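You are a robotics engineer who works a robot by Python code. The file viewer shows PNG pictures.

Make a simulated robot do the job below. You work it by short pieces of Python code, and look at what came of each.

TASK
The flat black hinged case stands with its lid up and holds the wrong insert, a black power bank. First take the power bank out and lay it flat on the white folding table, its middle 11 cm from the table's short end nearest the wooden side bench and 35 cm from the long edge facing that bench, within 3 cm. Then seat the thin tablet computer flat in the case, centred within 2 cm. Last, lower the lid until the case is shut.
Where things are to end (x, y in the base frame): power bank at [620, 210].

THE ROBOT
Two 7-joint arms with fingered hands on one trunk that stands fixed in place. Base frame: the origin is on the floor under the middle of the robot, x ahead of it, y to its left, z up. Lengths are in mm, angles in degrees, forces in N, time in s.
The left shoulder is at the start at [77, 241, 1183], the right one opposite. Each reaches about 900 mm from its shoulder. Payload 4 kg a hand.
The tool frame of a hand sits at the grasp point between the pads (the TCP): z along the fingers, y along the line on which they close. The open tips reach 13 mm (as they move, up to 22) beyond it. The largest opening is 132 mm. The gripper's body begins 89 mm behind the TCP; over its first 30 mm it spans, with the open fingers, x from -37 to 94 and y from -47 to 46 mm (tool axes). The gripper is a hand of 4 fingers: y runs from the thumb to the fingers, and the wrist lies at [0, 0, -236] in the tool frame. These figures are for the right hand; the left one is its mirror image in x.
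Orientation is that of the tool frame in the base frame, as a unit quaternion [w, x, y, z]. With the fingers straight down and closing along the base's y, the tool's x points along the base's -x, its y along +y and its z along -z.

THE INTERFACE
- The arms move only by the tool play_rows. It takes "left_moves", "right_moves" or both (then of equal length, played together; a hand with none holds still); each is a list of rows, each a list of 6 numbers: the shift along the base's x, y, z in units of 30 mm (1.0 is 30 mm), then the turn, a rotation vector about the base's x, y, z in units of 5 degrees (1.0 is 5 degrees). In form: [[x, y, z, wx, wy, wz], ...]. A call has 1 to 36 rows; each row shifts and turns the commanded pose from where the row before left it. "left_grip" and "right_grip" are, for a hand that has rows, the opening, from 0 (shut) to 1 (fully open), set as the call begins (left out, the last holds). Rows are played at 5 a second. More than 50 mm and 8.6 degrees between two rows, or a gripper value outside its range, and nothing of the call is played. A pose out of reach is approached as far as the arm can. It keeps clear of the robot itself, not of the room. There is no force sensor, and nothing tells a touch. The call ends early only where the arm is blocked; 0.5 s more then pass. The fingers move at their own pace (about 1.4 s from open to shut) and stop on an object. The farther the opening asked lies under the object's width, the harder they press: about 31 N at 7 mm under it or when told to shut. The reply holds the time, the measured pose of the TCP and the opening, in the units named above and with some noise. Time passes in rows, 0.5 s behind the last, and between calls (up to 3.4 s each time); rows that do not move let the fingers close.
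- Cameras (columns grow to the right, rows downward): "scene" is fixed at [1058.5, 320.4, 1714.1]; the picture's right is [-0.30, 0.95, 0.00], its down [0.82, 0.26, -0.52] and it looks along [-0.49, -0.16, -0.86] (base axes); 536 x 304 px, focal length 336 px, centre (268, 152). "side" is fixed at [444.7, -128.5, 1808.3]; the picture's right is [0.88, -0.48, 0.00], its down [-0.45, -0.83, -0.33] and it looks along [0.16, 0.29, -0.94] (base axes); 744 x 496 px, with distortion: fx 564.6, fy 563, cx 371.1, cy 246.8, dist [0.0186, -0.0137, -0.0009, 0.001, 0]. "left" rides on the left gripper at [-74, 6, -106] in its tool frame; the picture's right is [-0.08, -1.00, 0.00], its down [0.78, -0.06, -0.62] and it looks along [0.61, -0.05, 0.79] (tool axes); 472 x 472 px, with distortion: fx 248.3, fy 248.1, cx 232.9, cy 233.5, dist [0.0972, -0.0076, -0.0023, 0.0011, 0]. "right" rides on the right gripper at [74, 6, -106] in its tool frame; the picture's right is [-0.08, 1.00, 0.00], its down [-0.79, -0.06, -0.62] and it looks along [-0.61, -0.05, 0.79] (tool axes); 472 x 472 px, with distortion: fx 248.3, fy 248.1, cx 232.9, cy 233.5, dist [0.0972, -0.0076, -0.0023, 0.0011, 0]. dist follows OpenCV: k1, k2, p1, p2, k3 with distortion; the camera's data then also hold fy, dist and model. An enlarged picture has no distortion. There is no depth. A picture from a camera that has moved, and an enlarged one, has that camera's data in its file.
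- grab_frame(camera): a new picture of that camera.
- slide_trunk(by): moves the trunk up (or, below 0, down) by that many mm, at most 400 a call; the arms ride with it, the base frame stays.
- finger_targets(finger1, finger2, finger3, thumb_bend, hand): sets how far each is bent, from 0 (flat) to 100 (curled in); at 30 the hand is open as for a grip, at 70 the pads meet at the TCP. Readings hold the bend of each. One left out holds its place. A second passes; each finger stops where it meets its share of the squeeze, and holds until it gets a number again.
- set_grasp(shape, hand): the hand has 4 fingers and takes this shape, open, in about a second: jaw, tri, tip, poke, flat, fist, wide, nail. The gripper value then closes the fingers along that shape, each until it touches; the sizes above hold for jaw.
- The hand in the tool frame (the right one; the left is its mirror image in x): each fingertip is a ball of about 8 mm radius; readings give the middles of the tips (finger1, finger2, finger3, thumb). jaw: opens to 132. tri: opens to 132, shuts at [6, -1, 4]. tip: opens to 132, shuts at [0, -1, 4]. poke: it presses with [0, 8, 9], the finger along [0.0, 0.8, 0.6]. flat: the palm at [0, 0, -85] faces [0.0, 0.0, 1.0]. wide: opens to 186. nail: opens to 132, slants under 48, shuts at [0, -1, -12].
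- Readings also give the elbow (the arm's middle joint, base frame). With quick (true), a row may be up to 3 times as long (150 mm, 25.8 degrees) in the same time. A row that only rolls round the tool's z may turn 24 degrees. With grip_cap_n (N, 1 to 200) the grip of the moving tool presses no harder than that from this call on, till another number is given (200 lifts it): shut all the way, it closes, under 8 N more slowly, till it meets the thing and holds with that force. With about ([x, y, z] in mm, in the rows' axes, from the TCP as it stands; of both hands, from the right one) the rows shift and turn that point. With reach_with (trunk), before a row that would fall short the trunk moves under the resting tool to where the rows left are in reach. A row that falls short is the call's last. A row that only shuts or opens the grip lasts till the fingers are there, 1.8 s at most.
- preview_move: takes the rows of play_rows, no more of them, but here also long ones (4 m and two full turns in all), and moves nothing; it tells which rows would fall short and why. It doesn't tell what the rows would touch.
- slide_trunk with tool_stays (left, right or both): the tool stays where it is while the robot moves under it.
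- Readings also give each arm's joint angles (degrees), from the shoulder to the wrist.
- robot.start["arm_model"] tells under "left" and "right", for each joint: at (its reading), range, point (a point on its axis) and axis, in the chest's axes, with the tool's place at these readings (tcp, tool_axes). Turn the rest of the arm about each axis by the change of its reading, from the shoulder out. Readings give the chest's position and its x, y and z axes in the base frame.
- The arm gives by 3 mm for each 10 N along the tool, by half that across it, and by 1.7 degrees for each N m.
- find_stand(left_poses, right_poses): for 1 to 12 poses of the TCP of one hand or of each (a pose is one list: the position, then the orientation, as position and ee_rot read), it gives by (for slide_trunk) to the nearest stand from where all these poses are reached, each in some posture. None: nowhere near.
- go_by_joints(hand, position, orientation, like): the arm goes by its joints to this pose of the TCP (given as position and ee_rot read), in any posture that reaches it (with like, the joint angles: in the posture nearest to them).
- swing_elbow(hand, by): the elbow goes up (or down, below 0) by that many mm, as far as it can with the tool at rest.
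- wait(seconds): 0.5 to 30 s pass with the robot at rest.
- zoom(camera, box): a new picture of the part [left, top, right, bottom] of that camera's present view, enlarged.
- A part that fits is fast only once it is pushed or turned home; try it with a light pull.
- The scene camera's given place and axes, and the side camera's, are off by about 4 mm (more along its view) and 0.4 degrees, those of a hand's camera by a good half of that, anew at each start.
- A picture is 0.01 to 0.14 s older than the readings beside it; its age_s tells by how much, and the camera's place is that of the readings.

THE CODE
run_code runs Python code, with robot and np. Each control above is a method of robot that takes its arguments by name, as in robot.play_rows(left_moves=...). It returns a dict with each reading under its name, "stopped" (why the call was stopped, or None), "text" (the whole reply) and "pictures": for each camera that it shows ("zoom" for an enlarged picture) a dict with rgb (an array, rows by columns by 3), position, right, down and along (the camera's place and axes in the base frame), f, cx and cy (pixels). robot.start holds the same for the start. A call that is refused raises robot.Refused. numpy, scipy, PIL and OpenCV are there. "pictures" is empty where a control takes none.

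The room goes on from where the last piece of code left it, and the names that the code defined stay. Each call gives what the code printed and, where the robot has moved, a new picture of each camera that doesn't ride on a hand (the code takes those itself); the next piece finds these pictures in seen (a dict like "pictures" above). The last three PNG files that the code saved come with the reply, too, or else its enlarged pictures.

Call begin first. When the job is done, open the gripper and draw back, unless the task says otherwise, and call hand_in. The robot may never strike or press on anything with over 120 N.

Request:
begin()

```text
The code runs in /workdir/runs/start0.
t: 0.0
left_position: [446.4, 287.0, 1088.8]
left_ee_rot: [0.0, 0.001, 1.0, 0.0]
left_finger_gap: 131.7
left_shape: jaw
left_bend: [30.0, 30.0, 30.0, 30.0]
left_fingertips: [[-23.2, 74.3, 5.0], [0.7, 74.1, 5.0], [23.0, 74.1, 4.8], [-0.1, -76.2, 4.6]]
left_joint angles: [169.3, -11.5, -16.6, 116.7, 19.7, -51.8, 64.4]
left_elbow: [202.9, 179.6, 1502.3]
right_position: [441.6, -130.5, 1114.4]
right_ee_rot: [0.0, 0.0, 1.0, 0.0]
right_finger_gap: 131.6
right_shape: jaw
right_bend: [30.0, 30.0, 30.0, 30.0]
right_fingertips: [[23.2, 74.4, 5.1], [-0.1, 74.0, 5.0], [-22.7, 74.0, 4.7], [-0.2, -74.7, 2.9]]
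right_joint angles: [162.6, 18.2, 36.4, 113.0, 148.0, 61.5, 136.9]
right_elbow: [233.1, -330.0, 1479.8]
trunk travel left (down, up): [-197.0, 155.0]
chest position: [56.3, -0.7, 1185.6]
chest axes: [[0.9946, -0.0004, -0.1038], [0.0004, 1.0, 0.0], [0.1038, 0.0, 0.9946]]
at 0 s; pictures: scene, side
```

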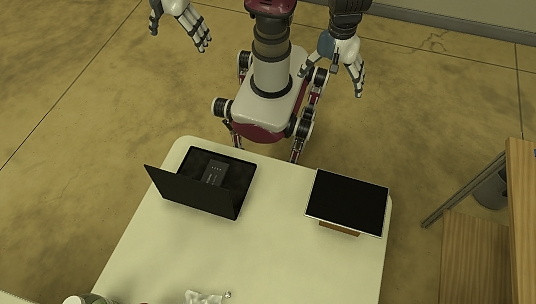

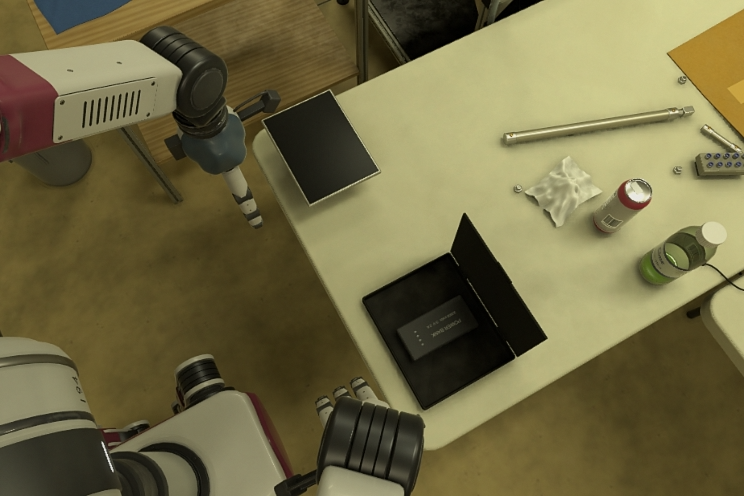

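```python
import numpy as np, json
from PIL import Image
print(robot.start.keys())
print(robot.start['arm_model'])
for k,v in robot.start['pictures'].items():
    print(k,{a:(b if a!='rgb' else b.shape) for a,b in v.items()})
z1=robot.zoom(camera='side',box=[340,190,580,430])
z2=robot.zoom(camera='side',box=[230,60,410,240])
z3=robot.zoom(camera='scene',box=[130,120,290,240])
for i,z in enumerate([z1,z2,z3]):
    p=z['pictures']['zoom']
    print({a:(b if a!='rgb' else b.shape) for a,b in p.items()})
    Image.fromarray(p['rgb']).save(f'z{i}.png')
```

```text
dict_keys(['stopped', 'text', 't', 'left_position', 'left_ee_rot', 'left_finger_gap', 'left_shape', 'left_bend', 'left_fingertips', 'left_joint angles', 'left_elbow', 'right_position', 'right_ee_rot', 'right_finger_gap', 'right_shape', 'right_bend', 'right_fingertips', 'right_joint angles', 'right_elbow', 'trunk travel left (down, up)', 'chest position', 'chest axes', 'pictures', 'arm_model'])
{'left': {'at': [169.32, -11.52, -16.61, 116.69, 19.71, -51.84, 64.36], 'range': [[-66.0, 170.0], [-23.0, 147.0], [-147.0, 147.0], [2.0, 144.0], [-164.0, 164.0], [-115.0, 115.0], [-172.0, 172.0]], 'point': [[20.0, 170.2, 0.0], [20.0, 241.2, 0.0], [38.7, 220.6, 99.1], [111.3, 181.2, 326.8], [207.2, 214.0, 296.4], [372.9, 287.2, 179.9], [378.6, 287.2, 125.2]], 'axis': [[0.0, -1.0, 0.0], [-0.9827, 0.0, 0.1853], [-0.1816, 0.1997, -0.9629], [-0.2454, 0.939, 0.241], [-0.7693, -0.3399, 0.541], [0.43, -0.9017, 0.0448], [-0.1037, 0.0, 0.9946]], 'slides': [False, False, False, False, False, False, False], 'tcp': [397.5, 287.2, -55.2], 'tool_axes': [[-0.9946, 0.0005, -0.1037], [0.0005, 1.0, 0.0001], [0.1037, 0.0, -0.9946]]}, 'right': {'at': [162.59, 18.22, 36.44, 112.96, 147.96, 61.53, 136.89], 'range': [[-66.0, 170.0], [-23.0, 147.0],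 [-147.0, 147.0], [2.0, 144.0], [-164.0, 164.0], [-115.0, 115.0], [-172.0, 172.0]], 'point': [[20.0, -170.2, 0.0], [20.0, -241.2, 0.0], [49.3, -273.4, 93.3], [142.6, -331.4, 309.1], [225.9, -268.4, 292.0], [365.3, -130.2, 203.3], [371.0, -130.2, 148.6]], 'axis': [[0.0, -1.0, 0.0], [0.9542, 0.0, -0.2992], [0.2841, -0.3127, 0.9064], [-0.4915, 0.7641, 0.4177], [0.6471, 0.6415, -0.412], [-0.7258, 0.6837, -0.0756], [0.1035, -0.0001, -0.9946]], 'slides': [False, False, False, False, False, False, False], 'tcp': [389.8, -130.2, -31.8], 'tool_axes': [[-0.9946, 0.0003, -0.1035], [0.0003, 1.0, 0.0], [0.1035, -0.0001, -0.9946]]}}
scene {'position': array([1058.5,  320.4, 1714.1]), 'right': array([-0.3037,  0.9528,  0.    ]), 'down': array([ 0.8164,  0.2603, -0.5155]), 'along': array([-0.4911, -0.1566, -0.8569]), 'f': 336.0, 'cx': 268.0, 'cy': 152.0, 'age_s': 0.099, 'rgb': (304, 536, 3)}
right {'position': array([ 367.2, -124.8, 1218.6]), 'right': array([7.810e-02, 9.969e-01, 7.000e-04]), 'down': array([ 0.7847, -0.0619,  0.6168]), 'along': array([ 0.6149, -0.0477, -0.7871]), 'f': 248.3, 'cx': 232.9, 'cy': 233.5, 'fy': 248.1, 'dist': array([ 0.0972, -0.0076, -0.0023,  0.0011,  0.    ]), 'model': 'radial', 'age_s': 0.041, 'rgb': (472, 472, 3)}
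left {'position': array([ 520.7,  292. , 1194.7]), 'right': array([ 7.73e-02, -9.97e-01,  1.00e-04]), 'down': array([-0.7845, -0.0609,  0.6172]), 'along': array([-0.6154, -0.0478, -0.7868]), 'f': 248.3, 'cx': 232.9, 'cy': 233.5, 'fy': 248.1, 'dist': array([ 0.0972, -0.0076, -0.0023,  0.0011,  0.    ]), 'model': 'radial', 'age_s': 0.045, 'rgb': (472, 472, 3)}
side {'position': array([ 444.7, -128.5, 1808.3]), 'right': array([ 0.8769, -0.4807,  0.    ]), 'down': array([-0.4531, -0.8266, -0.3338]), 'along': array([ 0.1605,  0.2927, -0.9426]), 'f': 564.6, 'cx': 371.1, 'cy': 246.8, 'fy': 563.0, 'dist': array([ 0.0186, -0.0137, -0.0009,  0.001 ,  0.    ]), 'model': 'radial', 'age_s': 0.086, 'rgb': (496, 744, 3)}
{'position': array([ 444.7, -128.5, 1808.3]), 'right': array([ 0.8769, -0.4807,  0.    ]), 'down': array([-0.4531, -0.8266, -0.3338]), 'along': array([ 0.1605,  0.2927, -0.9426]), 'f': 1174.4, 'cx': 187.7, 'cy': 118.3, 'age_s': 0.086, 'rgb': (500, 744, 3)}
{'position': array([ 444.7, -128.5, 1808.3]), 'right': array([ 0.8769, -0.4807,  0.    ]), 'down': array([-0.4531, -0.8266, -0.3338]), 'along': array([ 0.1605,  0.2927, -0.9426]), 'f': 1568.8, 'cx': 513.8, 'cy': 518.9, 'age_s': 0.086, 'rgb': (500, 744, 3)}
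{'position': array([1058.5,  320.4, 1714.1]), 'right': array([-0.3037,  0.9528,  0.    ]), 'down': array([ 0.8164,  0.2603, -0.5155]), 'along': array([-0.4911, -0.1566, -0.8569]), 'f': 851.3, 'cx': 414.9, 'cy': 81.1, 'age_s': 0.099, 'rgb': (304, 536, 3)}
at 0 s; pictures: z0.png, z1.png, z2.png
```

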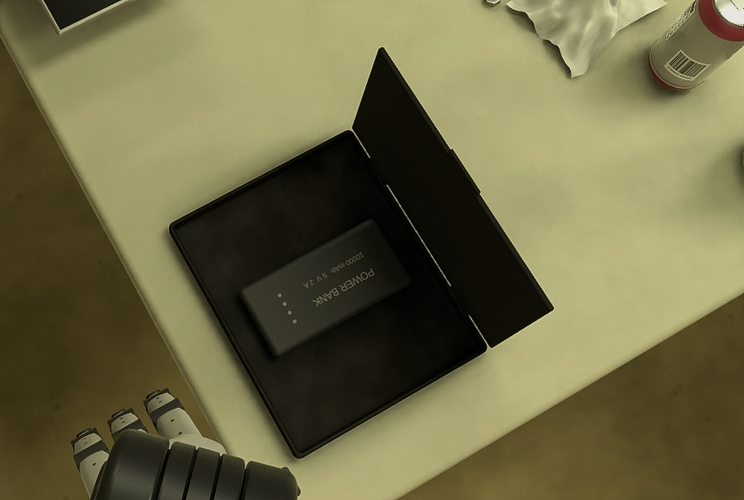

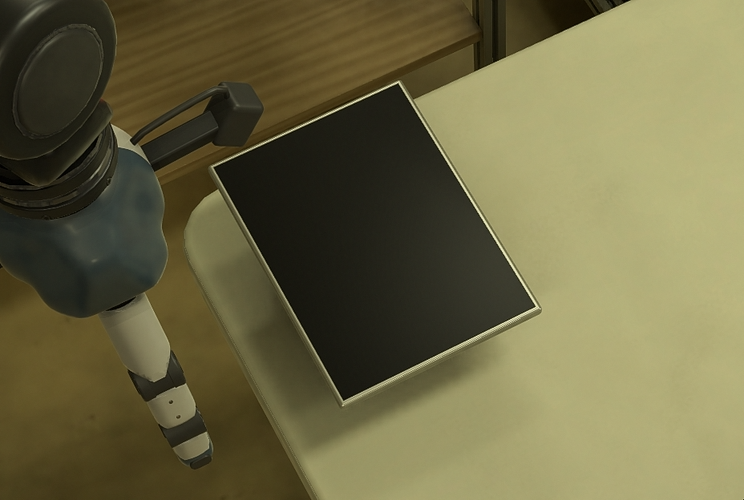

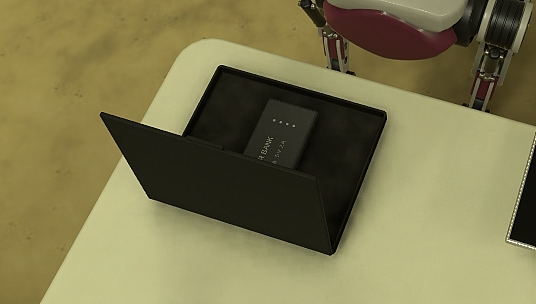

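```python
import cv2
from scipy.spatial.transform import Rotation as R
np.set_printoptions(precision=2,suppress=True)
def ray(p,u,v):
    if 'dist' in p and p.get('dist') is not None:
        K=np.array([[p['f'],0,p['cx']],[0,p.get('fy',p['f']),p['cy']],[0,0,1]])
        x,y=cv2.undistortPoints(np.array([[[u,v]]],float),K,np.array(p['dist']))[0,0]
    else:
        x=(u-p['cx'])/p['f'];y=(v-p['cy'])/p.get('fy',p['f'])
    d=np.array(p['right'])*x+np.array(p['down'])*y+np.array(p['along'])
    return np.array(p['position'],float),d/np.linalg.norm(d)
def onz(p,u,v,z):
    o,d=ray(p,u,v);return o+d*(z-o[2])/d[2]
def tri(*obs):
    A=np.zeros((3,3));b=np.zeros(3);rs=[]
    for p,u,v in obs:
        o,d=ray(p,u,v);M=np.eye(3)-np.outer(d,d);A+=M;b+=M@o;rs.append((o,M))
    X=np.linalg.solve(A,b)
    return X,[round(float(np.linalg.norm(M@(X-o))),1) for o,M in rs]
def proj(p,X):
    X=np.atleast_2d(np.array(X,float))-p['position']
    c=np.stack([X@p['right'],X@p['down'],X@p['along']],1)
    K=np.array([[p['f'],0,p['cx']],[0,p.get('fy',p['f']),p['cy']],[0,0,1]])
    d=np.array(p['dist']) if p.get('dist') is not None else np.zeros(5)
    return cv2.projectPoints(c,np.zeros(3),np.zeros(3),K,d)[0][:,0]
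def zoom(cam,box,name=None,gamma=1.0,scale=1):
    p=robot.zoom(camera=cam,box=list(box))['pictures']['zoom']
    if name: save(p,name,gamma,scale)
    return p
def save(p,name,gamma=1.0,scale=1):
    im=(255*(p['rgb']/255.)**gamma).astype(np.uint8)
    if scale!=1: im=cv2.resize(im,None,fx=scale,fy=scale,interpolation=cv2.INTER_CUBIC)
    Image.fromarray(im).save(name+'.png')
def grab(cam,name=None,gamma=1.0,scale=1):
    p=robot.grab_frame(camera=cam)['pictures'][cam]
    if name: save(p,name,gamma,scale)
    return p
ZS0=z1['pictures']['zoom'];ZS1=z2['pictures']['zoom'];ZC0=z3['pictures']['zoom']
ZC1=zoom('scene',[285,155,415,250],'a',0.8)
pl=grab('left','b');pr=grab('right','c')
```

```text
at 0 s; pictures: a.png, b.png, c.png
```

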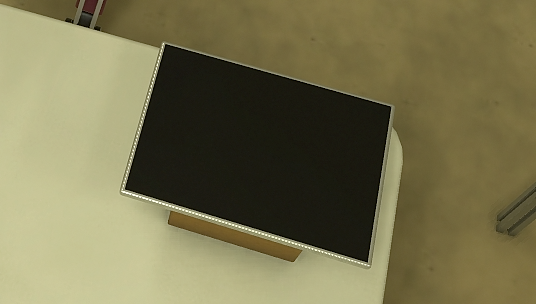

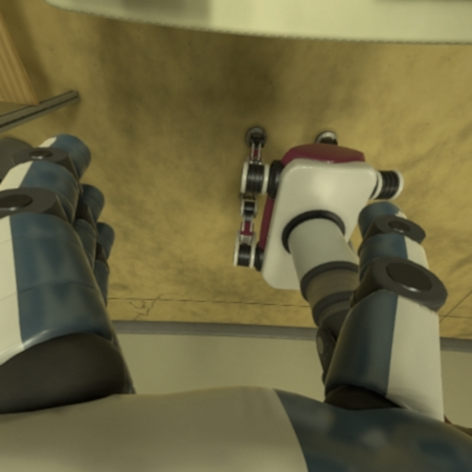

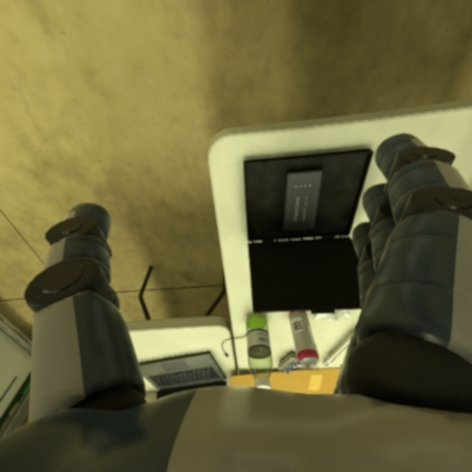

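```python
for a,b in [((210,165),(394,105)),((400,81),(369,266)),((541,308),(121,192)),((342,404),(163,43))]:
    print('tab',tri((ZS1,*a),(ZC1,*b)))
for n,a,b in [('case front y+',(169,226),(386,112)),('case front y-',(299,458),(220,66)),('lid top y+',(383,47),(316,178)),('lid top y-',(554,308),(100,113)),('hinge y+',(352,130),(335,251)),
  ('pb front y+',(241,291),(318,111)),('pb front y-',(278,356),(269,98))]:
    print(n,tri((ZS0,*a),(ZC0,*b)))
A=zoom('side',[350,240,520,420],'a',0.5,1.5)
B=zoom('scene',[135,135,270,230],'b',0.5,2)
```

```text
tab (array([550.73, 532.06, 810.36]), [2.0, 2.0])
tab (array([707.18, 531.56, 807.11]), [2.0, 2.0])
tab (array([707.46, 313.72, 808.09]), [1.8, 1.8])
tab (array([550.42, 314.84, 808.17]), [1.3, 1.3])
case front y+ (array([558.64, 119.39, 741.44]), [2.1, 2.1])
case front y- (array([ 558.8 , -117.99,  739.57]), [2.8, 2.8])
lid top y+ (array([755.45, 119.19, 946.08]), [2.3, 2.3])
lid top y- (array([ 754.94, -118.7 ,  947.17]), [2.3, 2.3])
hinge y+ (array([756.92, 120.13, 740.37]), [4.2, 4.2])
pb front y+ (array([586.28,  34.29, 744.49]), [3.2, 3.2])
pb front y- (array([586.86, -33.49, 744.16]), [2.3, 2.3])
at 0 s; pictures: a.png, b.png
```

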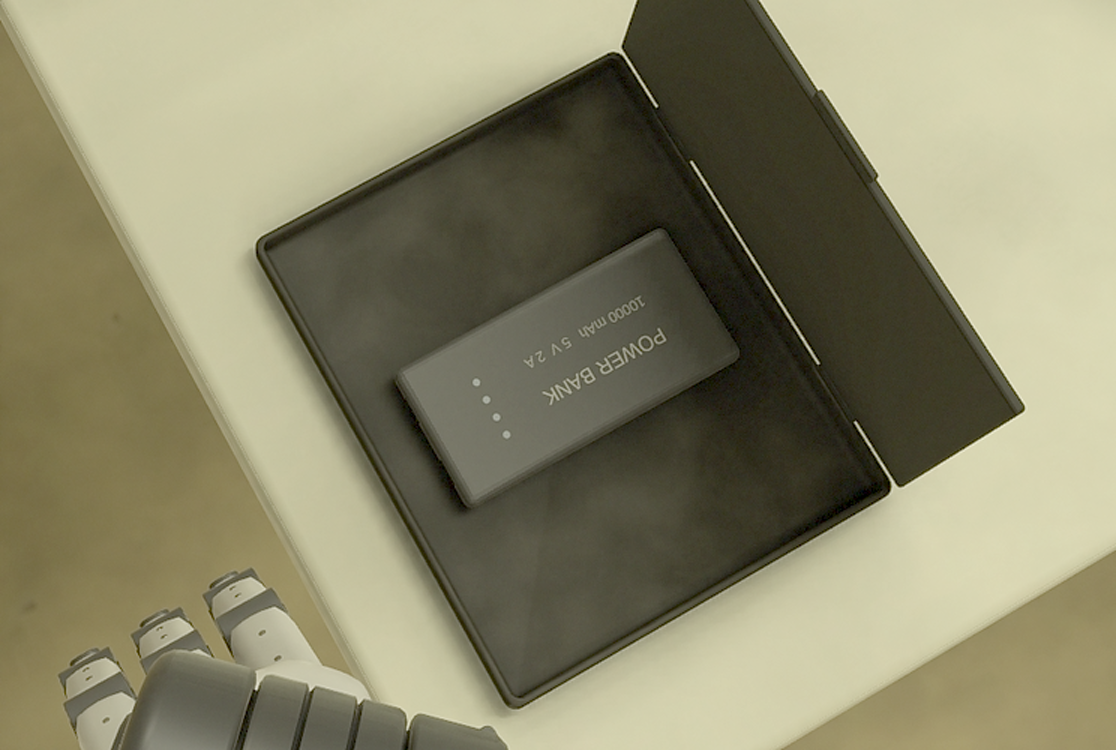

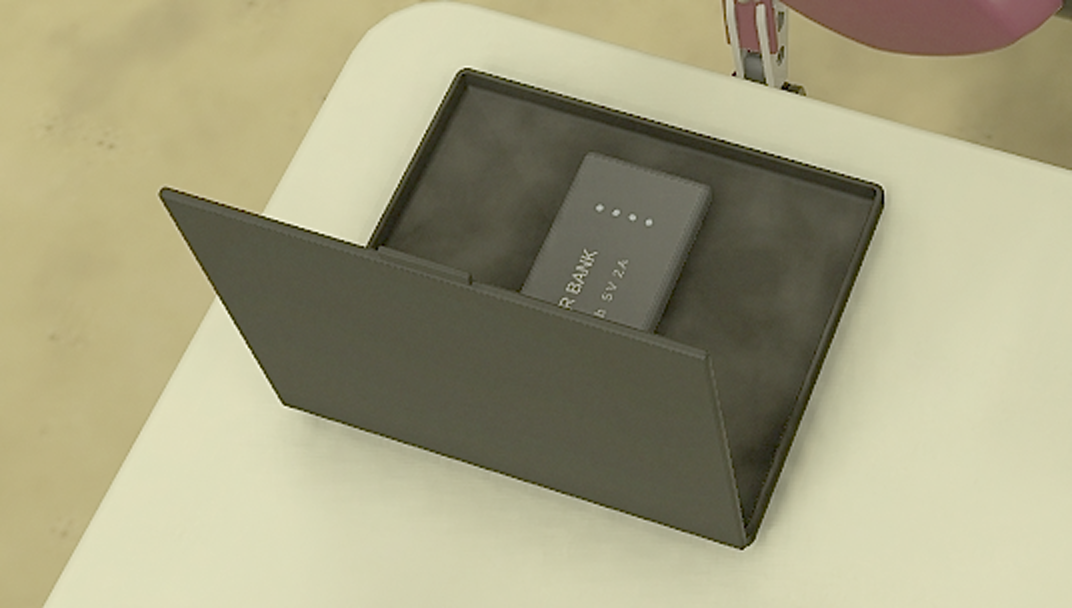

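```python
def q2R(q): return R.from_quat([q[1],q[2],q[3],q[0]])
def R2q(r):
    x,y,z,w=r.as_quat();return [float(w),float(x),float(y),float(z)]
def Rzy(z,y):
    z=np.array(z,float);z/=np.linalg.norm(z);y=np.array(y,float);y-=z*(y@z);y/=np.linalg.norm(y)
    return R.from_matrix(np.stack([np.cross(y,z),y,z],1))
def pose(p,r): return [float(a) for a in p]+R2q(r)
DN=[0,0,-1]
for name,kw in [
 ('L pb, y=-Y',dict(left_poses=[pose([655,0,735],Rzy(DN,[0,-1,0])),pose([620,210,730],Rzy(DN,[0,-1,0])),pose([655,0,850],Rzy(DN,[0,-1,0]))])),
 ('R pb',dict(right_poses=[pose([655,0,735],Rzy(DN,[0,1,0])),pose([620,210,730],Rzy(DN,[0,1,0]))])),
 ('L tab y=+X',dict(left_poses=[pose([629,423,805],Rzy(DN,[1,0,0])),pose([629,423,860],Rzy(DN,[1,0,0])),pose([655,0,730],Rzy(DN,[1,0,0]))])),
 ('L tab y=-X',dict(left_poses=[pose([629,423,805],Rzy(DN,[-1,0,0])),pose([629,423,860],Rzy(DN,[-1,0,0])),pose([655,0,730],Rzy(DN,[-1,0,0]))])),
 ]:
    try:
        r=robot.find_stand(**kw);print(name,r['text'])
    except Exception as e: print(name,e)
for n,uv in [('tl',(399,374)),('tr',(662,229)),('br',(739,354)),('bl',(470,505))]:
    print(n,onz(A,uv[0]/1.5,uv[1]/1.5,744))
for n,uv in [('tl',(254,243)),('tr',(618,49)),('br',(892,490)),('bl',(513,711))]:
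    print('case',n,onz(A,uv[0]/1.5,uv[1]/1.5,740))
```

```text
L pb, y=-Y by: -100.0
R pb by: None
L tab y=+X by: -100.0
L tab y=-X by: -100.0
tl [587.97  31.67 744.  ]
tr [729.26  32.01 744.  ]
br [729.13 -35.18 744.  ]
bl [586.63 -35.14 744.  ]
case tl [559.57 118.53 740.  ]
case tr [758.72 118.7  740.  ]
case br [ 757.45 -120.51  740.  ]
case bl [ 558.82 -120.96  740.  ]
at 0 s; pictures: scene, side
```

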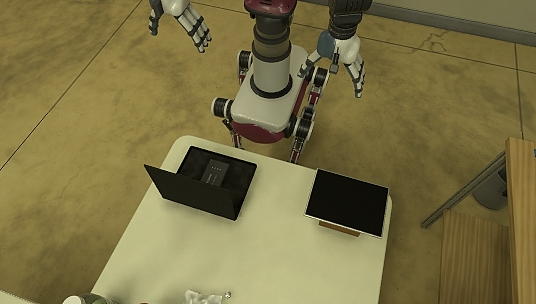

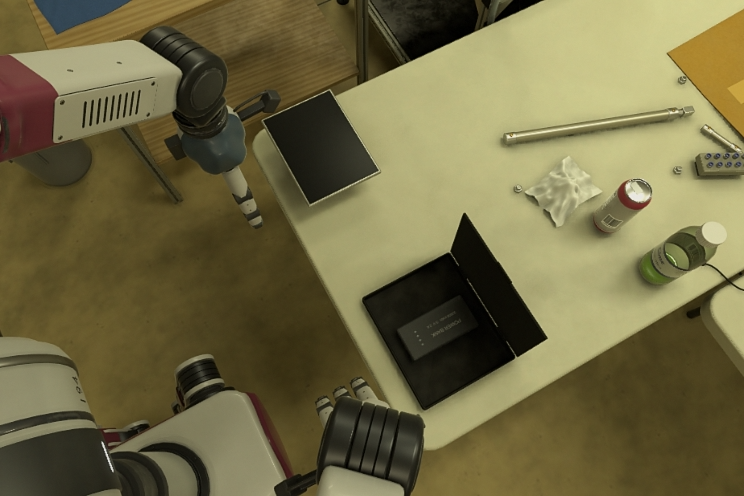

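```python
S={'r':robot.start}
def upd(r):
    S['r']=r;return r
def cur(h):
    r=S['r'];return np.array(r[h+'_position'],float),q2R(r[h+'_ee_rot'])
def rep(h='left'):
    r=S['r'];p,o=cur(h);m=o.as_matrix()
    print(h,'t',r['t'],'pos',p,'y',m[:,1].round(3).tolist(),'z',m[:,2].round(3).tolist(),'gap',r[h+'_finger_gap'],'stopped',r['stopped'])
    print('   joints',r[h+'_joint angles'],'elbow',r[h+'_elbow'],'bend',r[h+'_bend'],'tips',r[h+'_fingertips'])
def rows_to(p0,r0,p1,r1,step=25,astep=6,rv=None,nmin=1):
    d=np.array(p1,float)-p0
    if rv is None: rv=(r1*r0.inv()).as_rotvec(degrees=True)
    n=max(nmin,int(np.ceil(np.linalg.norm(d)/step)),int(np.ceil(np.linalg.norm(rv)/astep)))
    return [list(map(float,np.r_[d/n/30,np.array(rv)/n/5])) for _ in range(n)]
def play(h,rows,grip=None,quiet=False,**kw):
    for i in range(0,len(rows),36):
        k={h+'_moves':rows[i:i+36]}
        if grip is not None: k[h+'_grip']=float(grip)
        r=upd(robot.play_rows(**k,**kw))
        if r['stopped']: print('STOPPED',r['stopped']);break
    if not quiet: rep(h)
    return r
def mv(h,p=None,o=None,step=25,astep=6,grip=None,rv=None,prev=False,**kw):
    p0,r0=cur(h)
    rows=rows_to(p0,r0,p0 if p is None else p,r0 if o is None else o,step,astep,rv)
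    if prev:
        print(robot.preview_move(**{h+'_moves':rows[:36]})['text']);return
    return play(h,rows,grip,**kw)
r=upd(robot.slide_trunk(by=-120));print(r['text'])
mv('left',[470,200,1000],rv=[0,0,-180],prev=True)
```

```text
t: 2.0
left_position: [475.6, 287.3, 859.9]
left_ee_rot: [-0.151, 0.001, 0.989, -0.001]
left_finger_gap: 131.7
left_shape: jaw
left_bend: [30.0, 30.0, 30.0, 30.0]
left_fingertips: [[-23.2, 74.3, 5.0], [0.7, 74.1, 5.0], [23.0, 74.1, 4.8], [-0.1, -76.2, 4.6]]
left_joint angles: [168.7, -16.9, -21.0, 117.5, 27.3, -53.9, 57.0]
left_elbow: [370.9, 153.8, 1312.5]
right_position: [440.3, -129.4, 995.3]
right_ee_rot: [0.0, 0.001, 1.0, 0.002]
right_finger_gap: 131.6
right_shape: jaw
right_bend: [30.0, 30.0, 30.0, 30.0]
right_fingertips: [[23.2, 74.4, 5.1], [-0.1, 74.0, 5.0], [-22.7, 74.0, 4.7], [-0.2, -74.7, 2.9]]
right_joint angles: [169.4, 36.8, 63.4, 126.8, 130.9, 75.5, 164.2]
right_elbow: [333.0, -427.2, 1287.2]
trunk travel left (down, up): [-77.0, 275.0]
chest position: [136.7, 0.4, 1068.3]
chest axes: [[0.9112, -0.0001, -0.4119], [0.0, 1.0, -0.0003], [0.4119, 0.0002, 0.9112]]
the left hand was carried 28.0 mm aside
left hand would fall short: row 1, 2, 3, 4, 5, 6, 7, 8, 9, 10, 11, 12, 13, 14, 15, 16, 17, 18, 19, 20, 21, 22, 23, 24, 25, 26, 27, 28, 29, 30 (row 1: the arm would meet the robot's body; short by 5.0 mm and 6.0 degrees; another posture of the arm reaches the last pose; with reach_with the robot looks for a place from which the rows are in reach)
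left fingertips at the last pose, as now bent (base frame): [[449.0, 126.0, 987.0], [471.0, 126.0, 994.0], [493.0, 126.0, 1001.0], [471.0, 276.0, 995.0]]
at 2 s; pictures: scene, side
```

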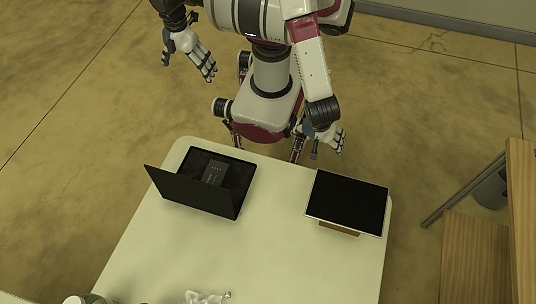

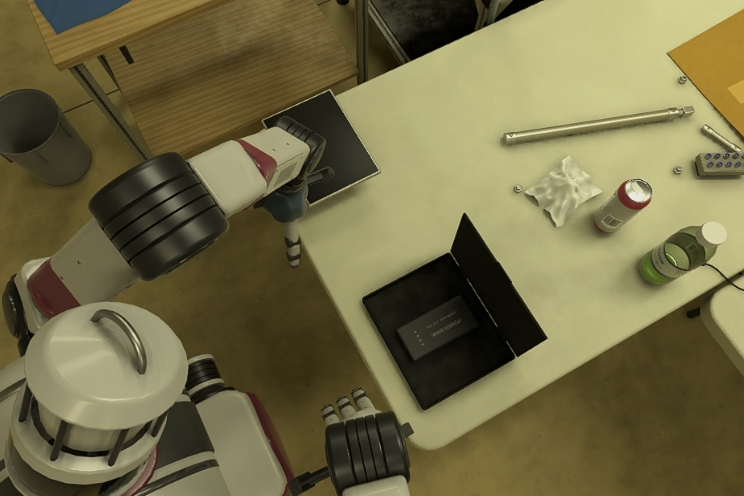

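```python
AM=robot.start['arm_model']
def fk(h,q,r=None):
    r=r or S['r'];m=AM[h]
    C=np.array(r['chest axes']).T;c=np.array(r['chest position'])
    Rm=np.eye(3);t=np.zeros(3);pts=[]
    for i in range(7):
        a=np.array(m['axis'][i]);a/=np.linalg.norm(a);p=np.array(m['point'][i])
        pts.append(C@(Rm@p+t)+c)
        Ri=R.from_rotvec(a*np.radians(q[i]-m['at'][i])).as_matrix()
        t=t+Rm@(p-Ri@p);Rm=Rm@Ri
    tcp=C@(Rm@np.array(m['tcp'])+t)+c
    T=C@Rm@np.array(m['tool_axes']).T
    return tcp,R.from_matrix(T),np.array(pts)
p,o,pts=fk('left',S['r']['left_joint angles']);print(p,R2q(o),pts[3])
from scipy.optimize import least_squares
def ik(h,p,o,q0,w=0.02):
    lo=np.array(AM[h]['range'])[:,0]+3;hi=np.array(AM[h]['range'])[:,1]-3
    def f(q):
        pp,oo,_=fk(h,q)
        return np.r_[pp-p,(oo*o.inv()).as_rotvec(degrees=True)*3,w*(q-q0)]
    s=least_squares(f,np.clip(q0,lo+.1,hi-.1),bounds=(lo,hi))
    return s.x,np.linalg.norm(s.fun[:6]),fk(h,s.x)[2][3]
for q0 in ([130,40,-60,100,60,-60,-90],[100,60,-70,90,80,-70,-90],[130,40,-60,100,-120,60,90]):
  for p,y in [([655,0,735],[0,-1,0]),([620,210,730],[0,-1,0]),([629,423,805],[1,0,0]),([655,0,735],[1,0,0]),([629,423,805],[-1,0,0]),([655,0,735],[-1,0,0])]:
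    print(p,y,*ik('left',np.array(p),Rzy(DN,y),np.array(q0,float)))
  print()
mv('left',[560,260,920],Rzy(DN,[0,1,0]),prev=True)
mv('left',[560,300,900],prev=True)
```

```text
[475.46 287.68 859.24] [-0.1520478774239565, 0.0006579000999142499, 0.9883725357388945, -0.0008606598607544384] [ 371.14  152.33 1313.  ]
[655, 0, 735] [0, -1, 0] [142.55 -20.    16.05  74.47  -7.53 -42.29 -59.46] 0.041011140990480435 [ 450.41  116.35 1185.42]
[620, 210, 730] [0, -1, 0] [ 148.31  -20.    -14.03   98.93   43.9   -33.85 -119.92] 0.012551248379972908 [ 440.95  131.2  1217.25]
[629, 423, 805] [1, 0, 0] [139.48 -12.79 -51.08  90.55  61.76 -60.03 -61.4 ] 0.008596045811516316 [ 470.74  188.71 1187.23]
[655, 0, 735] [1, 0, 0] [142.57 -20.    16.03  74.51  -7.48 -42.26  30.5 ] 0.0699775568222406 [ 450.37  116.36 1185.52]
[629, 423, 805] [-1, 0, 0] [129.6  -18.69 -65.73  90.57  74.92 -71.2  113.72] 0.04239821865372967 [ 480.42  157.91 1136.01]
[655, 0, 735] [-1, 0, 0] [140.98 -15.63  22.05  74.49 161.    43.42  37.73] 0.035865459257391055 [ 460.26  138.16 1181.67]

[655, 0, 735] [0, -1, 0] [142.55 -20.    16.04  74.46  -7.52 -42.29 -59.46] 0.04852470871591321 [ 450.42  116.35 1185.41]
[620, 210, 730] [0, -1, 0] [ 148.31  -20.    -14.04   98.93   43.91  -33.86 -119.93] 0.020153215455313716 [ 440.95  131.2  1217.25]
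[629, 423, 805] [1, 0, 0] [126.11 -19.97 -70.67  90.54  78.67 -74.92 -67.18] 0.009643871163061675 [ 482.34  151.34 1118.1 ]
[655, 0, 735] [1, 0, 0] [142.57 -20.    16.03  74.5   -7.47 -42.27  30.5 ] 0.07724753101452227 [ 450.38  116.36 1185.51]
[629, 423, 805] [-1, 0, 0] [126.11 -20.   -70.68  90.57  78.7  -74.92 112.81] 0.04492389821566486 [ 482.3   151.18 1118.08]
[655, 0, 735] [-1, 0, 0] [146.86 -20.     6.99  86.19  32.38 -30.65 169.  ] 44.94257808511448 [ 442.03  120.78 1207.31]

[655, 0, 735] [0, -1, 0] [ 144.97  -20.      8.74   80.13 -161.     36.76   96.61] 29.59869525076604 [ 446.4   119.91 1197.71]
[620, 210, 730] [0, -1, 0] [ 148.31  -20.    -14.03   98.92 -136.11   33.86   60.09] 0.01254575590904733 [ 440.95  131.2  1217.25]
[629, 423, 805] [1, 0, 0] [ 139.48  -12.79  -51.08   90.54 -118.24   60.03  118.61] 0.008598635656194861 [ 470.74  188.71 1187.23]
[655, 0, 735] [1, 0, 0] [ 146.85  -20.      6.97   86.18 -147.62   30.66  169.  ] 44.90863830046914 [ 442.05  120.79 1207.3 ]
[629, 423, 805] [-1, 0, 0] [158.58  21.59  -8.02  90.58 -13.55 -41.26 169.  ] 0.02893852950398465 [ 403.43  371.9  1259.96]
[655, 0, 735] [-1, 0, 0] [107.82  10.01  84.49  74.5   85.53  81.93  65.13] 0.04185125511304581 [ 495.65  271.36 1018.11]

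left hand would fall short: row 1, 2, 3, 4, 5 (row 1: the arm would meet the robot's body; short by 22.0 mm and 3.0 degrees; another posture of the arm reaches the last pose; with reach_with the robot looks for a place from which the rows are in reach)
left fingertips at the last pose, as now bent (base frame): [[583.0, 334.0, 913.0], [560.0, 334.0, 913.0], [537.0, 334.0, 913.0], [561.0, 184.0, 914.0]]
every row is in reach
left fingertips at the last pose, as now bent (base frame): [[581.0, 374.0, 886.0], [559.0, 374.0, 893.0], [537.0, 374.0, 900.0], [559.0, 224.0, 894.0]]
at 2 s; pictures: scene, side
```

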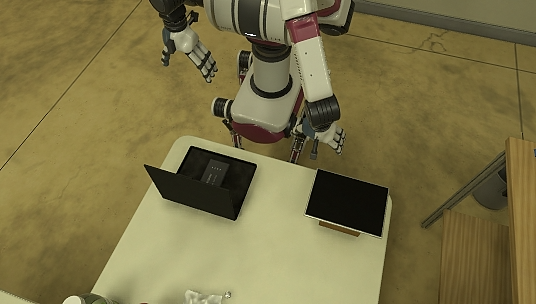

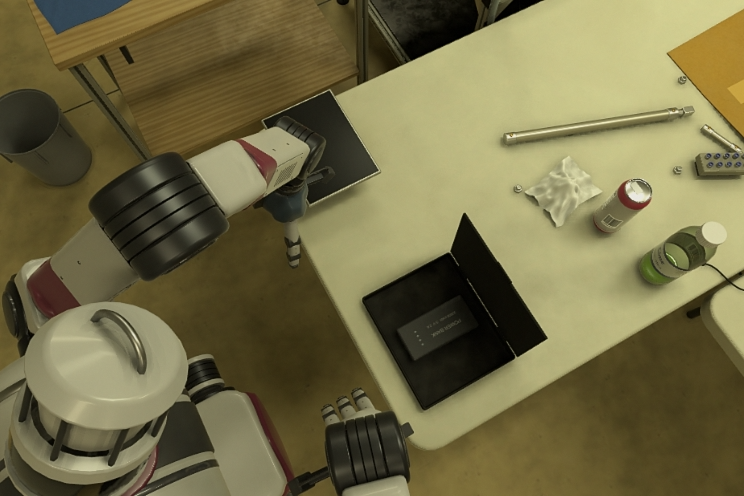

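```python
mv('left',[560,300,905])
q0=np.array([115,30,70,90,-80,-80,-20.])
for p,y in [([655,0,735],[0,-1,0]),([655,0,850],[0,-1,0]),([620,210,730],[0,-1,0]),([560,260,960],[0,-1,0]),([629,423,805],[1,0,0]),([655,0,735],[1,0,0]),([629,423,805],[-1,0,0]),([655,0,735],[-1,0,0])]:
    print(p,y,*ik('left',np.array(p),Rzy(DN,y),q0))
mv('left',[600,320,980],prev=True)
```

```text
left t 3.3 pos [559.9 299.7 905.5] y [-0.0, 1.0, -0.002] z [-0.304, -0.002, -0.953] gap 131.7 stopped None
   joints [164.1, -14.3, -24.9, 96.7, 23.3, -69.1, 62.3] elbow [396.0, 165.5, 1294.4] bend [30.0, 30.0, 30.0, 30.0] tips [[-23.2, 74.3, 5.0], [0.7, 74.1, 5.0], [23.0, 74.1, 4.8], [-0.1, -76.2, 4.6]]
[655, 0, 735] [0, -1, 0] [115.08   8.84  73.65  74.76 -85.02 -74.49 -24.84] 0.005272902843137084 [ 499.12  264.93 1053.49]
[655, 0, 850] [0, -1, 0] [124.91  10.27  79.04  76.72 -77.86 -83.67 -25.21] 0.006013329033423336 [ 493.86  272.85 1114.88]
[620, 210, 730] [0, -1, 0] [117.93  41.45  69.84  99.14 -90.25 -71.95 -32.74] 0.004057110447821053 [ 431.72  446.88 1064.61]
[560, 260, 960] [0, -1, 0] [138.54  54.57  83.36 110.23 -72.43 -97.4  -34.01] 0.004729166471848862 [ 361.09  503.21 1146.43]
[629, 423, 805] [1, 0, 0] [126.42  63.15  70.71  90.64 -84.67 -81.38  26.17] 0.010978796110338269 [ 334.26  534.34 1086.02]
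[655, 0, 735] [1, 0, 0] [116.92   8.27  70.72  74.79 -82.41 -72.44  64.93] 0.016899873056871698 [ 499.32  262.02 1063.07]
[629, 423, 805] [-1, 0, 0] [ 124.01   63.49   74.08   90.67  -85.82  -82.59 -153.68] 0.025012718922422697 [ 333.76  535.15 1079.94]
[655, 0, 735] [-1, 0, 0] [ 114.18    9.08   75.07   74.78  -86.28  -75.47 -114.73] 0.022754417734503107 [ 498.93  266.2  1048.82]
every row is in reach
left fingertips at the last pose, as now bent (base frame): [[621.0, 394.0, 966.0], [599.0, 394.0, 973.0], [577.0, 394.0, 979.0], [599.0, 244.0, 974.0]]
at 3 s; pictures: scene, side
```

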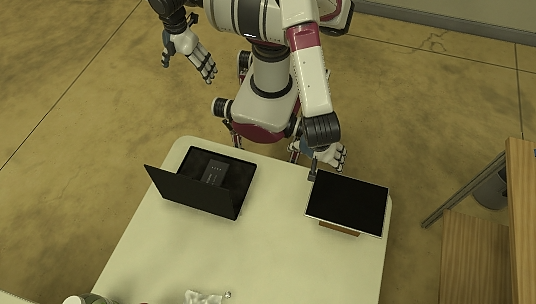

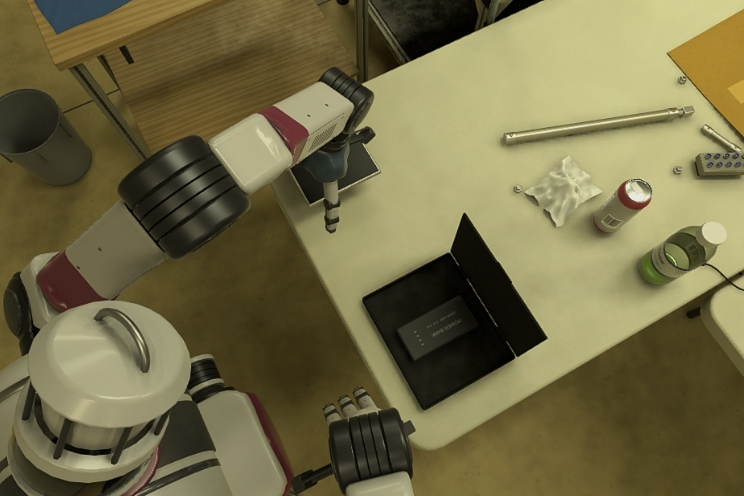

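```python
mv('left',[600,320,980])
qa=np.array(S['r']['left_joint angles'])
tp=np.array([540,250,980.]);to=Rzy(DN,[0,-1,0])
qb,e,el=ik('left',tp,to,np.array([130,50,85,110,-75,-95,-30.]));print(qb,e,el)
for s in np.linspace(0,1,9):
    p,o,pts=fk('left',qa+(qb-qa)*s);print(p,o.as_matrix()[:,2],pts[3])
```

```text
left t 4.4 pos [599.  320.1 977.4] y [-0.0, 1.0, -0.002] z [-0.302, -0.002, -0.953] gap 131.7 stopped None
   joints [164.2, -10.7, -28.1, 81.4, 19.7, -83.1, 64.3] elbow [393.8, 190.8, 1304.3] bend [30.0, 30.0, 30.0, 30.0] tips [[-23.2, 74.3, 5.0], [0.7, 74.1, 5.0], [23.0, 74.1, 4.8], [-0.1, -76.2, 4.6]]
[ 137.45   54.63   89.2   112.92  -70.54 -101.15  -29.89] 0.0009440478447541848 [ 361.42  503.45 1145.12]
[598.64 319.47 977.57] [-0.3  -0.   -0.95] [ 395.65  191.61 1300.37]
[547.84 288.74 920.3 ] [-0.54 -0.06 -0.84] [ 413.62  233.15 1286.41]
[503.86 259.05 891.43] [-0.69 -0.05 -0.72] [ 425.91  274.29 1269.26]
[473.46 235.9  881.73] [-0.76  0.01 -0.65] [ 432.15  315.02 1249.96]
[459.57 220.49 883.34] [-0.75  0.08 -0.66] [ 432.02  355.27 1229.29]
[462.4  212.34 892.5 ] [-0.66  0.12 -0.74] [ 425.17  394.84 1207.92]
[480.07 212.03 909.72] [-0.5   0.1  -0.86] [ 411.27  433.27 1186.38]
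[508.4  222.85 937.96] [-0.28  0.05 -0.96] [ 390.05  469.81 1165.25]
[540. 250. 980.] [ 0.  0. -1.] [ 361.42  503.45 1145.12]
at 4 s; pictures: scene, side
```

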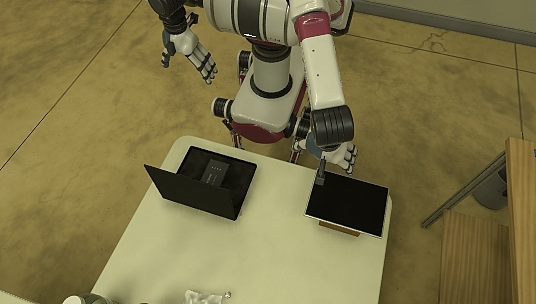

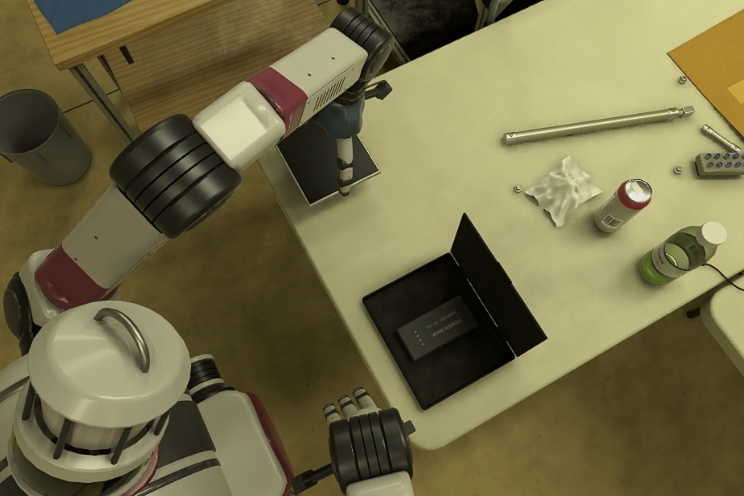

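```python
try:
    r=upd(robot.go_by_joints(hand='left',position=[540,250,980],orientation=R2q(to),like=[float(a) for a in qb]));rep()
except robot.Refused as e: print('refused',e)
L1=grab('left','a',0.8,2)
```

```text
left t 7.8 pos [538.9 249.2 981. ] y [-0.002, -1.0, -0.002] z [0.004, 0.002, -1.0] gap 131.7 stopped None
   joints [142.8, 54.6, 84.4, 113.4, -68.7, -99.2, -30.2] elbow [360.2, 505.0, 1155.4] bend [30.0, 30.0, 30.0, 30.0] tips [[-23.2, 74.3, 5.0], [0.7, 74.1, 5.0], [23.0, 74.1, 4.8], [-0.1, -76.2, 4.6]]
at 8 s; pictures: scene, side, a.png
```

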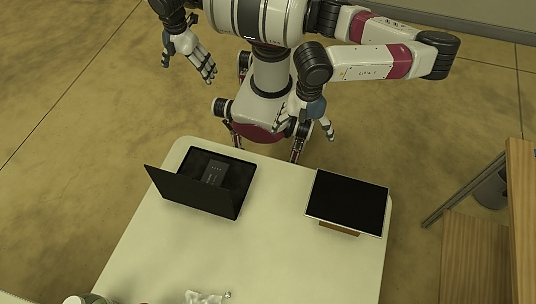

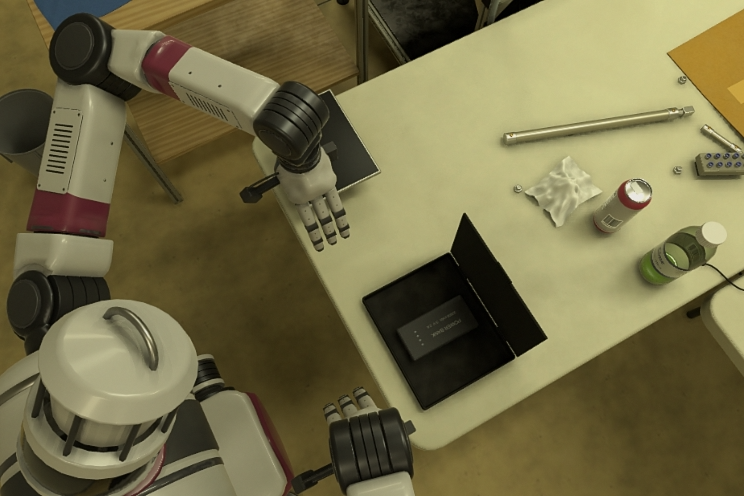

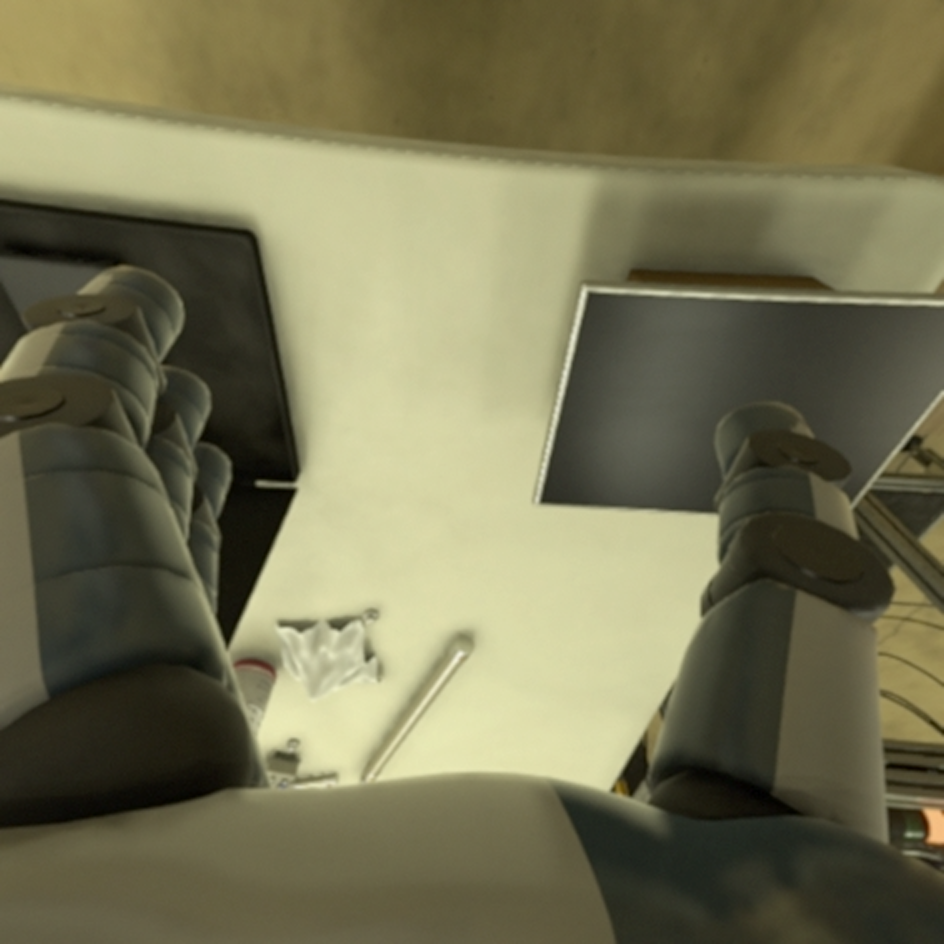

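```python
OY=Rzy(DN,[0,-1,0])
mv('left',[450,350,900],OY)
mv('left',[450,350,740],OY,prev=True)
mv('left',[450,350,740],OY)
L2=grab('left','a',0.8,2)
```

```text
left t 9.8 pos [451.2 351.4 899.7] y [0.002, -1.0, 0.002] z [-0.002, -0.002, -1.0] gap 131.7 stopped None
   joints [141.4, 81.6, 78.7, 132.4, -77.0, -98.2, -38.6] elbow [231.0, 577.1, 1084.8] bend [30.0, 30.0, 30.0, 30.0] tips [[-23.2, 74.3, 5.0], [0.7, 74.1, 5.0], [23.0, 74.1, 4.8], [-0.1, -76.2, 4.6]]
every row is in reach
left fingertips at the last pose, as now bent (base frame): [[427.0, 275.0, 734.0], [450.0, 275.0, 734.0], [473.0, 275.0, 734.0], [450.0, 425.0, 735.0]]
left t 11.7 pos [446.5 350.  738.6] y [0.004, -1.0, -0.0] z [-0.004, -0.0, -1.0] gap 131.7 stopped None
   joints [125.6, 81.2, 62.5, 133.0, -100.4, -76.6, -37.2] elbow [241.2, 575.3, 1054.3] bend [30.0, 30.0, 30.0, 30.0] tips [[-23.2, 74.3, 5.0], [0.7, 74.1, 5.0], [23.0, 74.1, 4.8], [-0.1, -76.2, 4.6]]
at 12 s; pictures: scene, side, a.png
```

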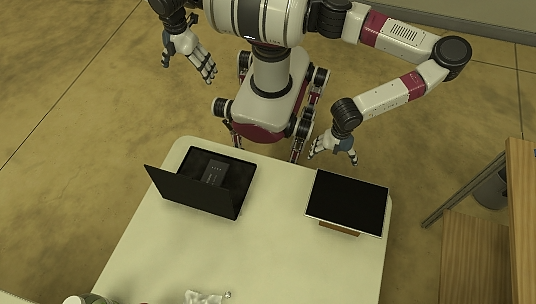

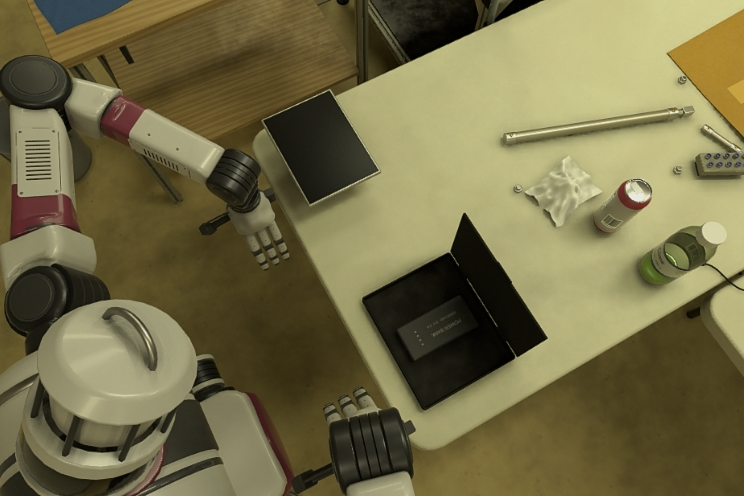

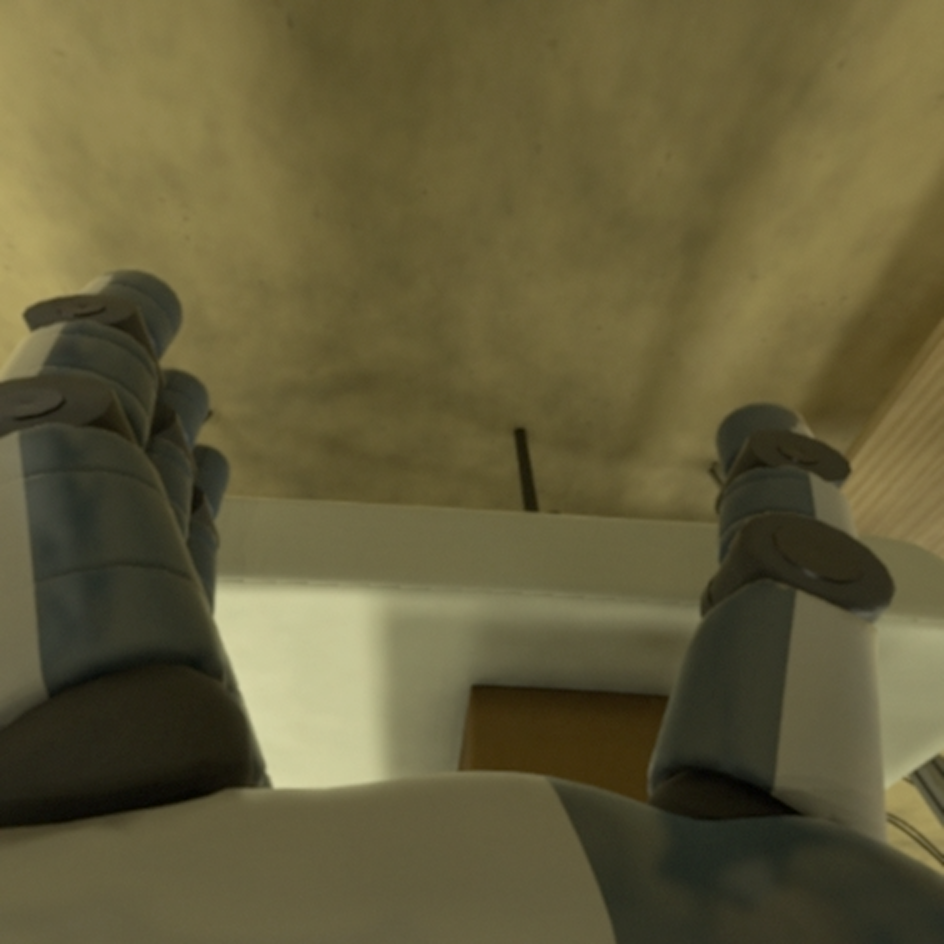

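```python
def tilt(a,y=[0,-1,0]): return Rzy([np.sin(np.radians(a)),0,-np.cos(np.radians(a))],y)
mv('left',[480,350,800],tilt(30),prev=True)
mv('left',[480,350,800],tilt(30))
L3=grab('left','a',0.8,2)
```

```text
left hand would fall short: row 5, 6 (row 5: joint 4 at its end (1 is at the shoulder); short by 11.0 mm and 5.0 degrees; the last pose is in reach with the trunk moved by 50.0 mm; with reach_with the robot looks for a place from which the rows are in reach)
left fingertips at the last pose, as now bent (base frame): [[466.0, 275.0, 784.0], [486.0, 275.0, 796.0], [505.0, 275.0, 807.0], [486.0, 425.0, 797.0]]
left t 12.9 pos [472.4 348.  779.7] y [-0.001, -1.0, 0.004] z [0.339, -0.004, -0.941] gap 131.7 stopped None
   joints [128.6, 91.0, 64.2, 144.1, -117.0, -71.6, -32.5] elbow [183.1, 583.6, 1049.1] bend [30.0, 30.0, 30.0, 30.0] tips [[-23.2, 74.3, 5.0], [0.7, 74.1, 5.0], [23.0, 74.1, 4.8], [-0.1, -76.2, 4.6]]
at 13 s; pictures: scene, side, a.png
```

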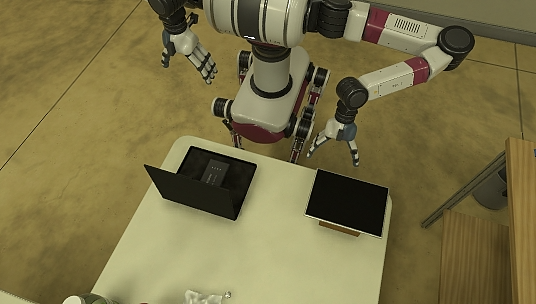

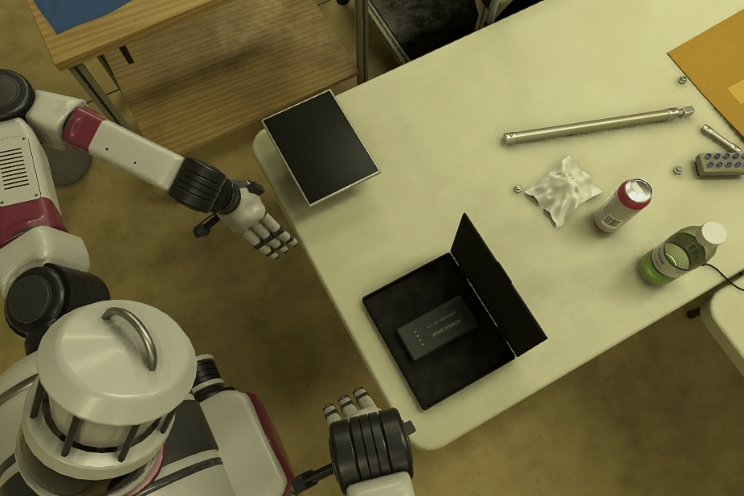

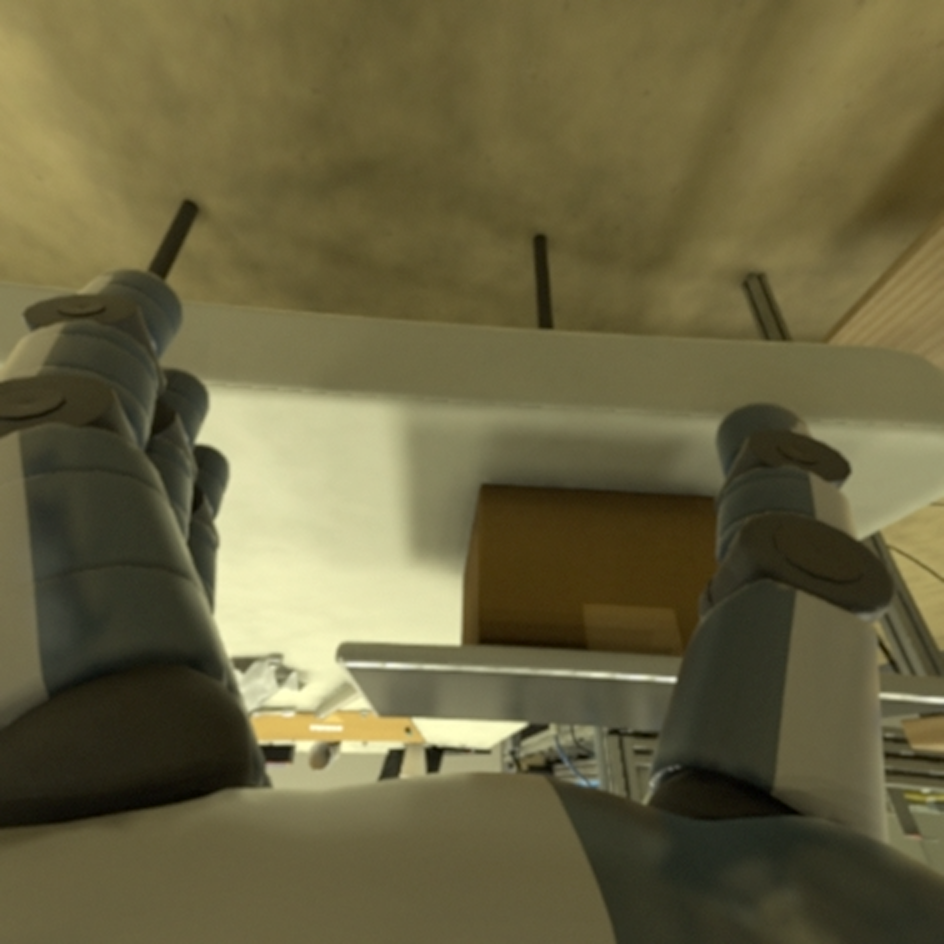

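```python
Z3=zoom('left',[150,230,290,370],'a',0.8,2)
print({k:v for k,v in Z3.items() if k!='rgb'},Z3['rgb'].shape)
print('box foot',tri((L1,630/2,270/2),(L2,471/2,685/2),(L3,482/2,484/2)))
print('tab corner top',tri((L1,581/2,285/2),(L3,336/2,660/2)))
print('tab far corner top',tri((L1,533/2,504/2),(L3,378/2,716/2)))
def onx(p,u,v,x):
    o,d=ray(p,u,v);return o+d*(x-o[0])/d[0]
def ony(p,u,v,y):
    o,d=ray(p,u,v);return o+d*(y-o[1])/d[1]
```

```text
{'position': array([367.6, 343.8, 854.5]), 'right': array([-0.07,  1.  , -0.03]), 'down': array([0.53, 0.06, 0.85]), 'along': array([ 0.85,  0.05, -0.53]), 'f': 843.7, 'cx': 279.0, 'cy': 15.1, 'age_s': 0.022} (472, 472, 3)
box foot (array([563.64, 361.53, 740.28]), [0.6, 0.7, 0.6])
tab corner top (array([549.81, 311.29, 819.94]), [0.4, 0.4])
tab far corner top (array([706.46, 312.89, 820.1 ]), [1.4, 1.4])
at 13 s; pictures: a.png
```

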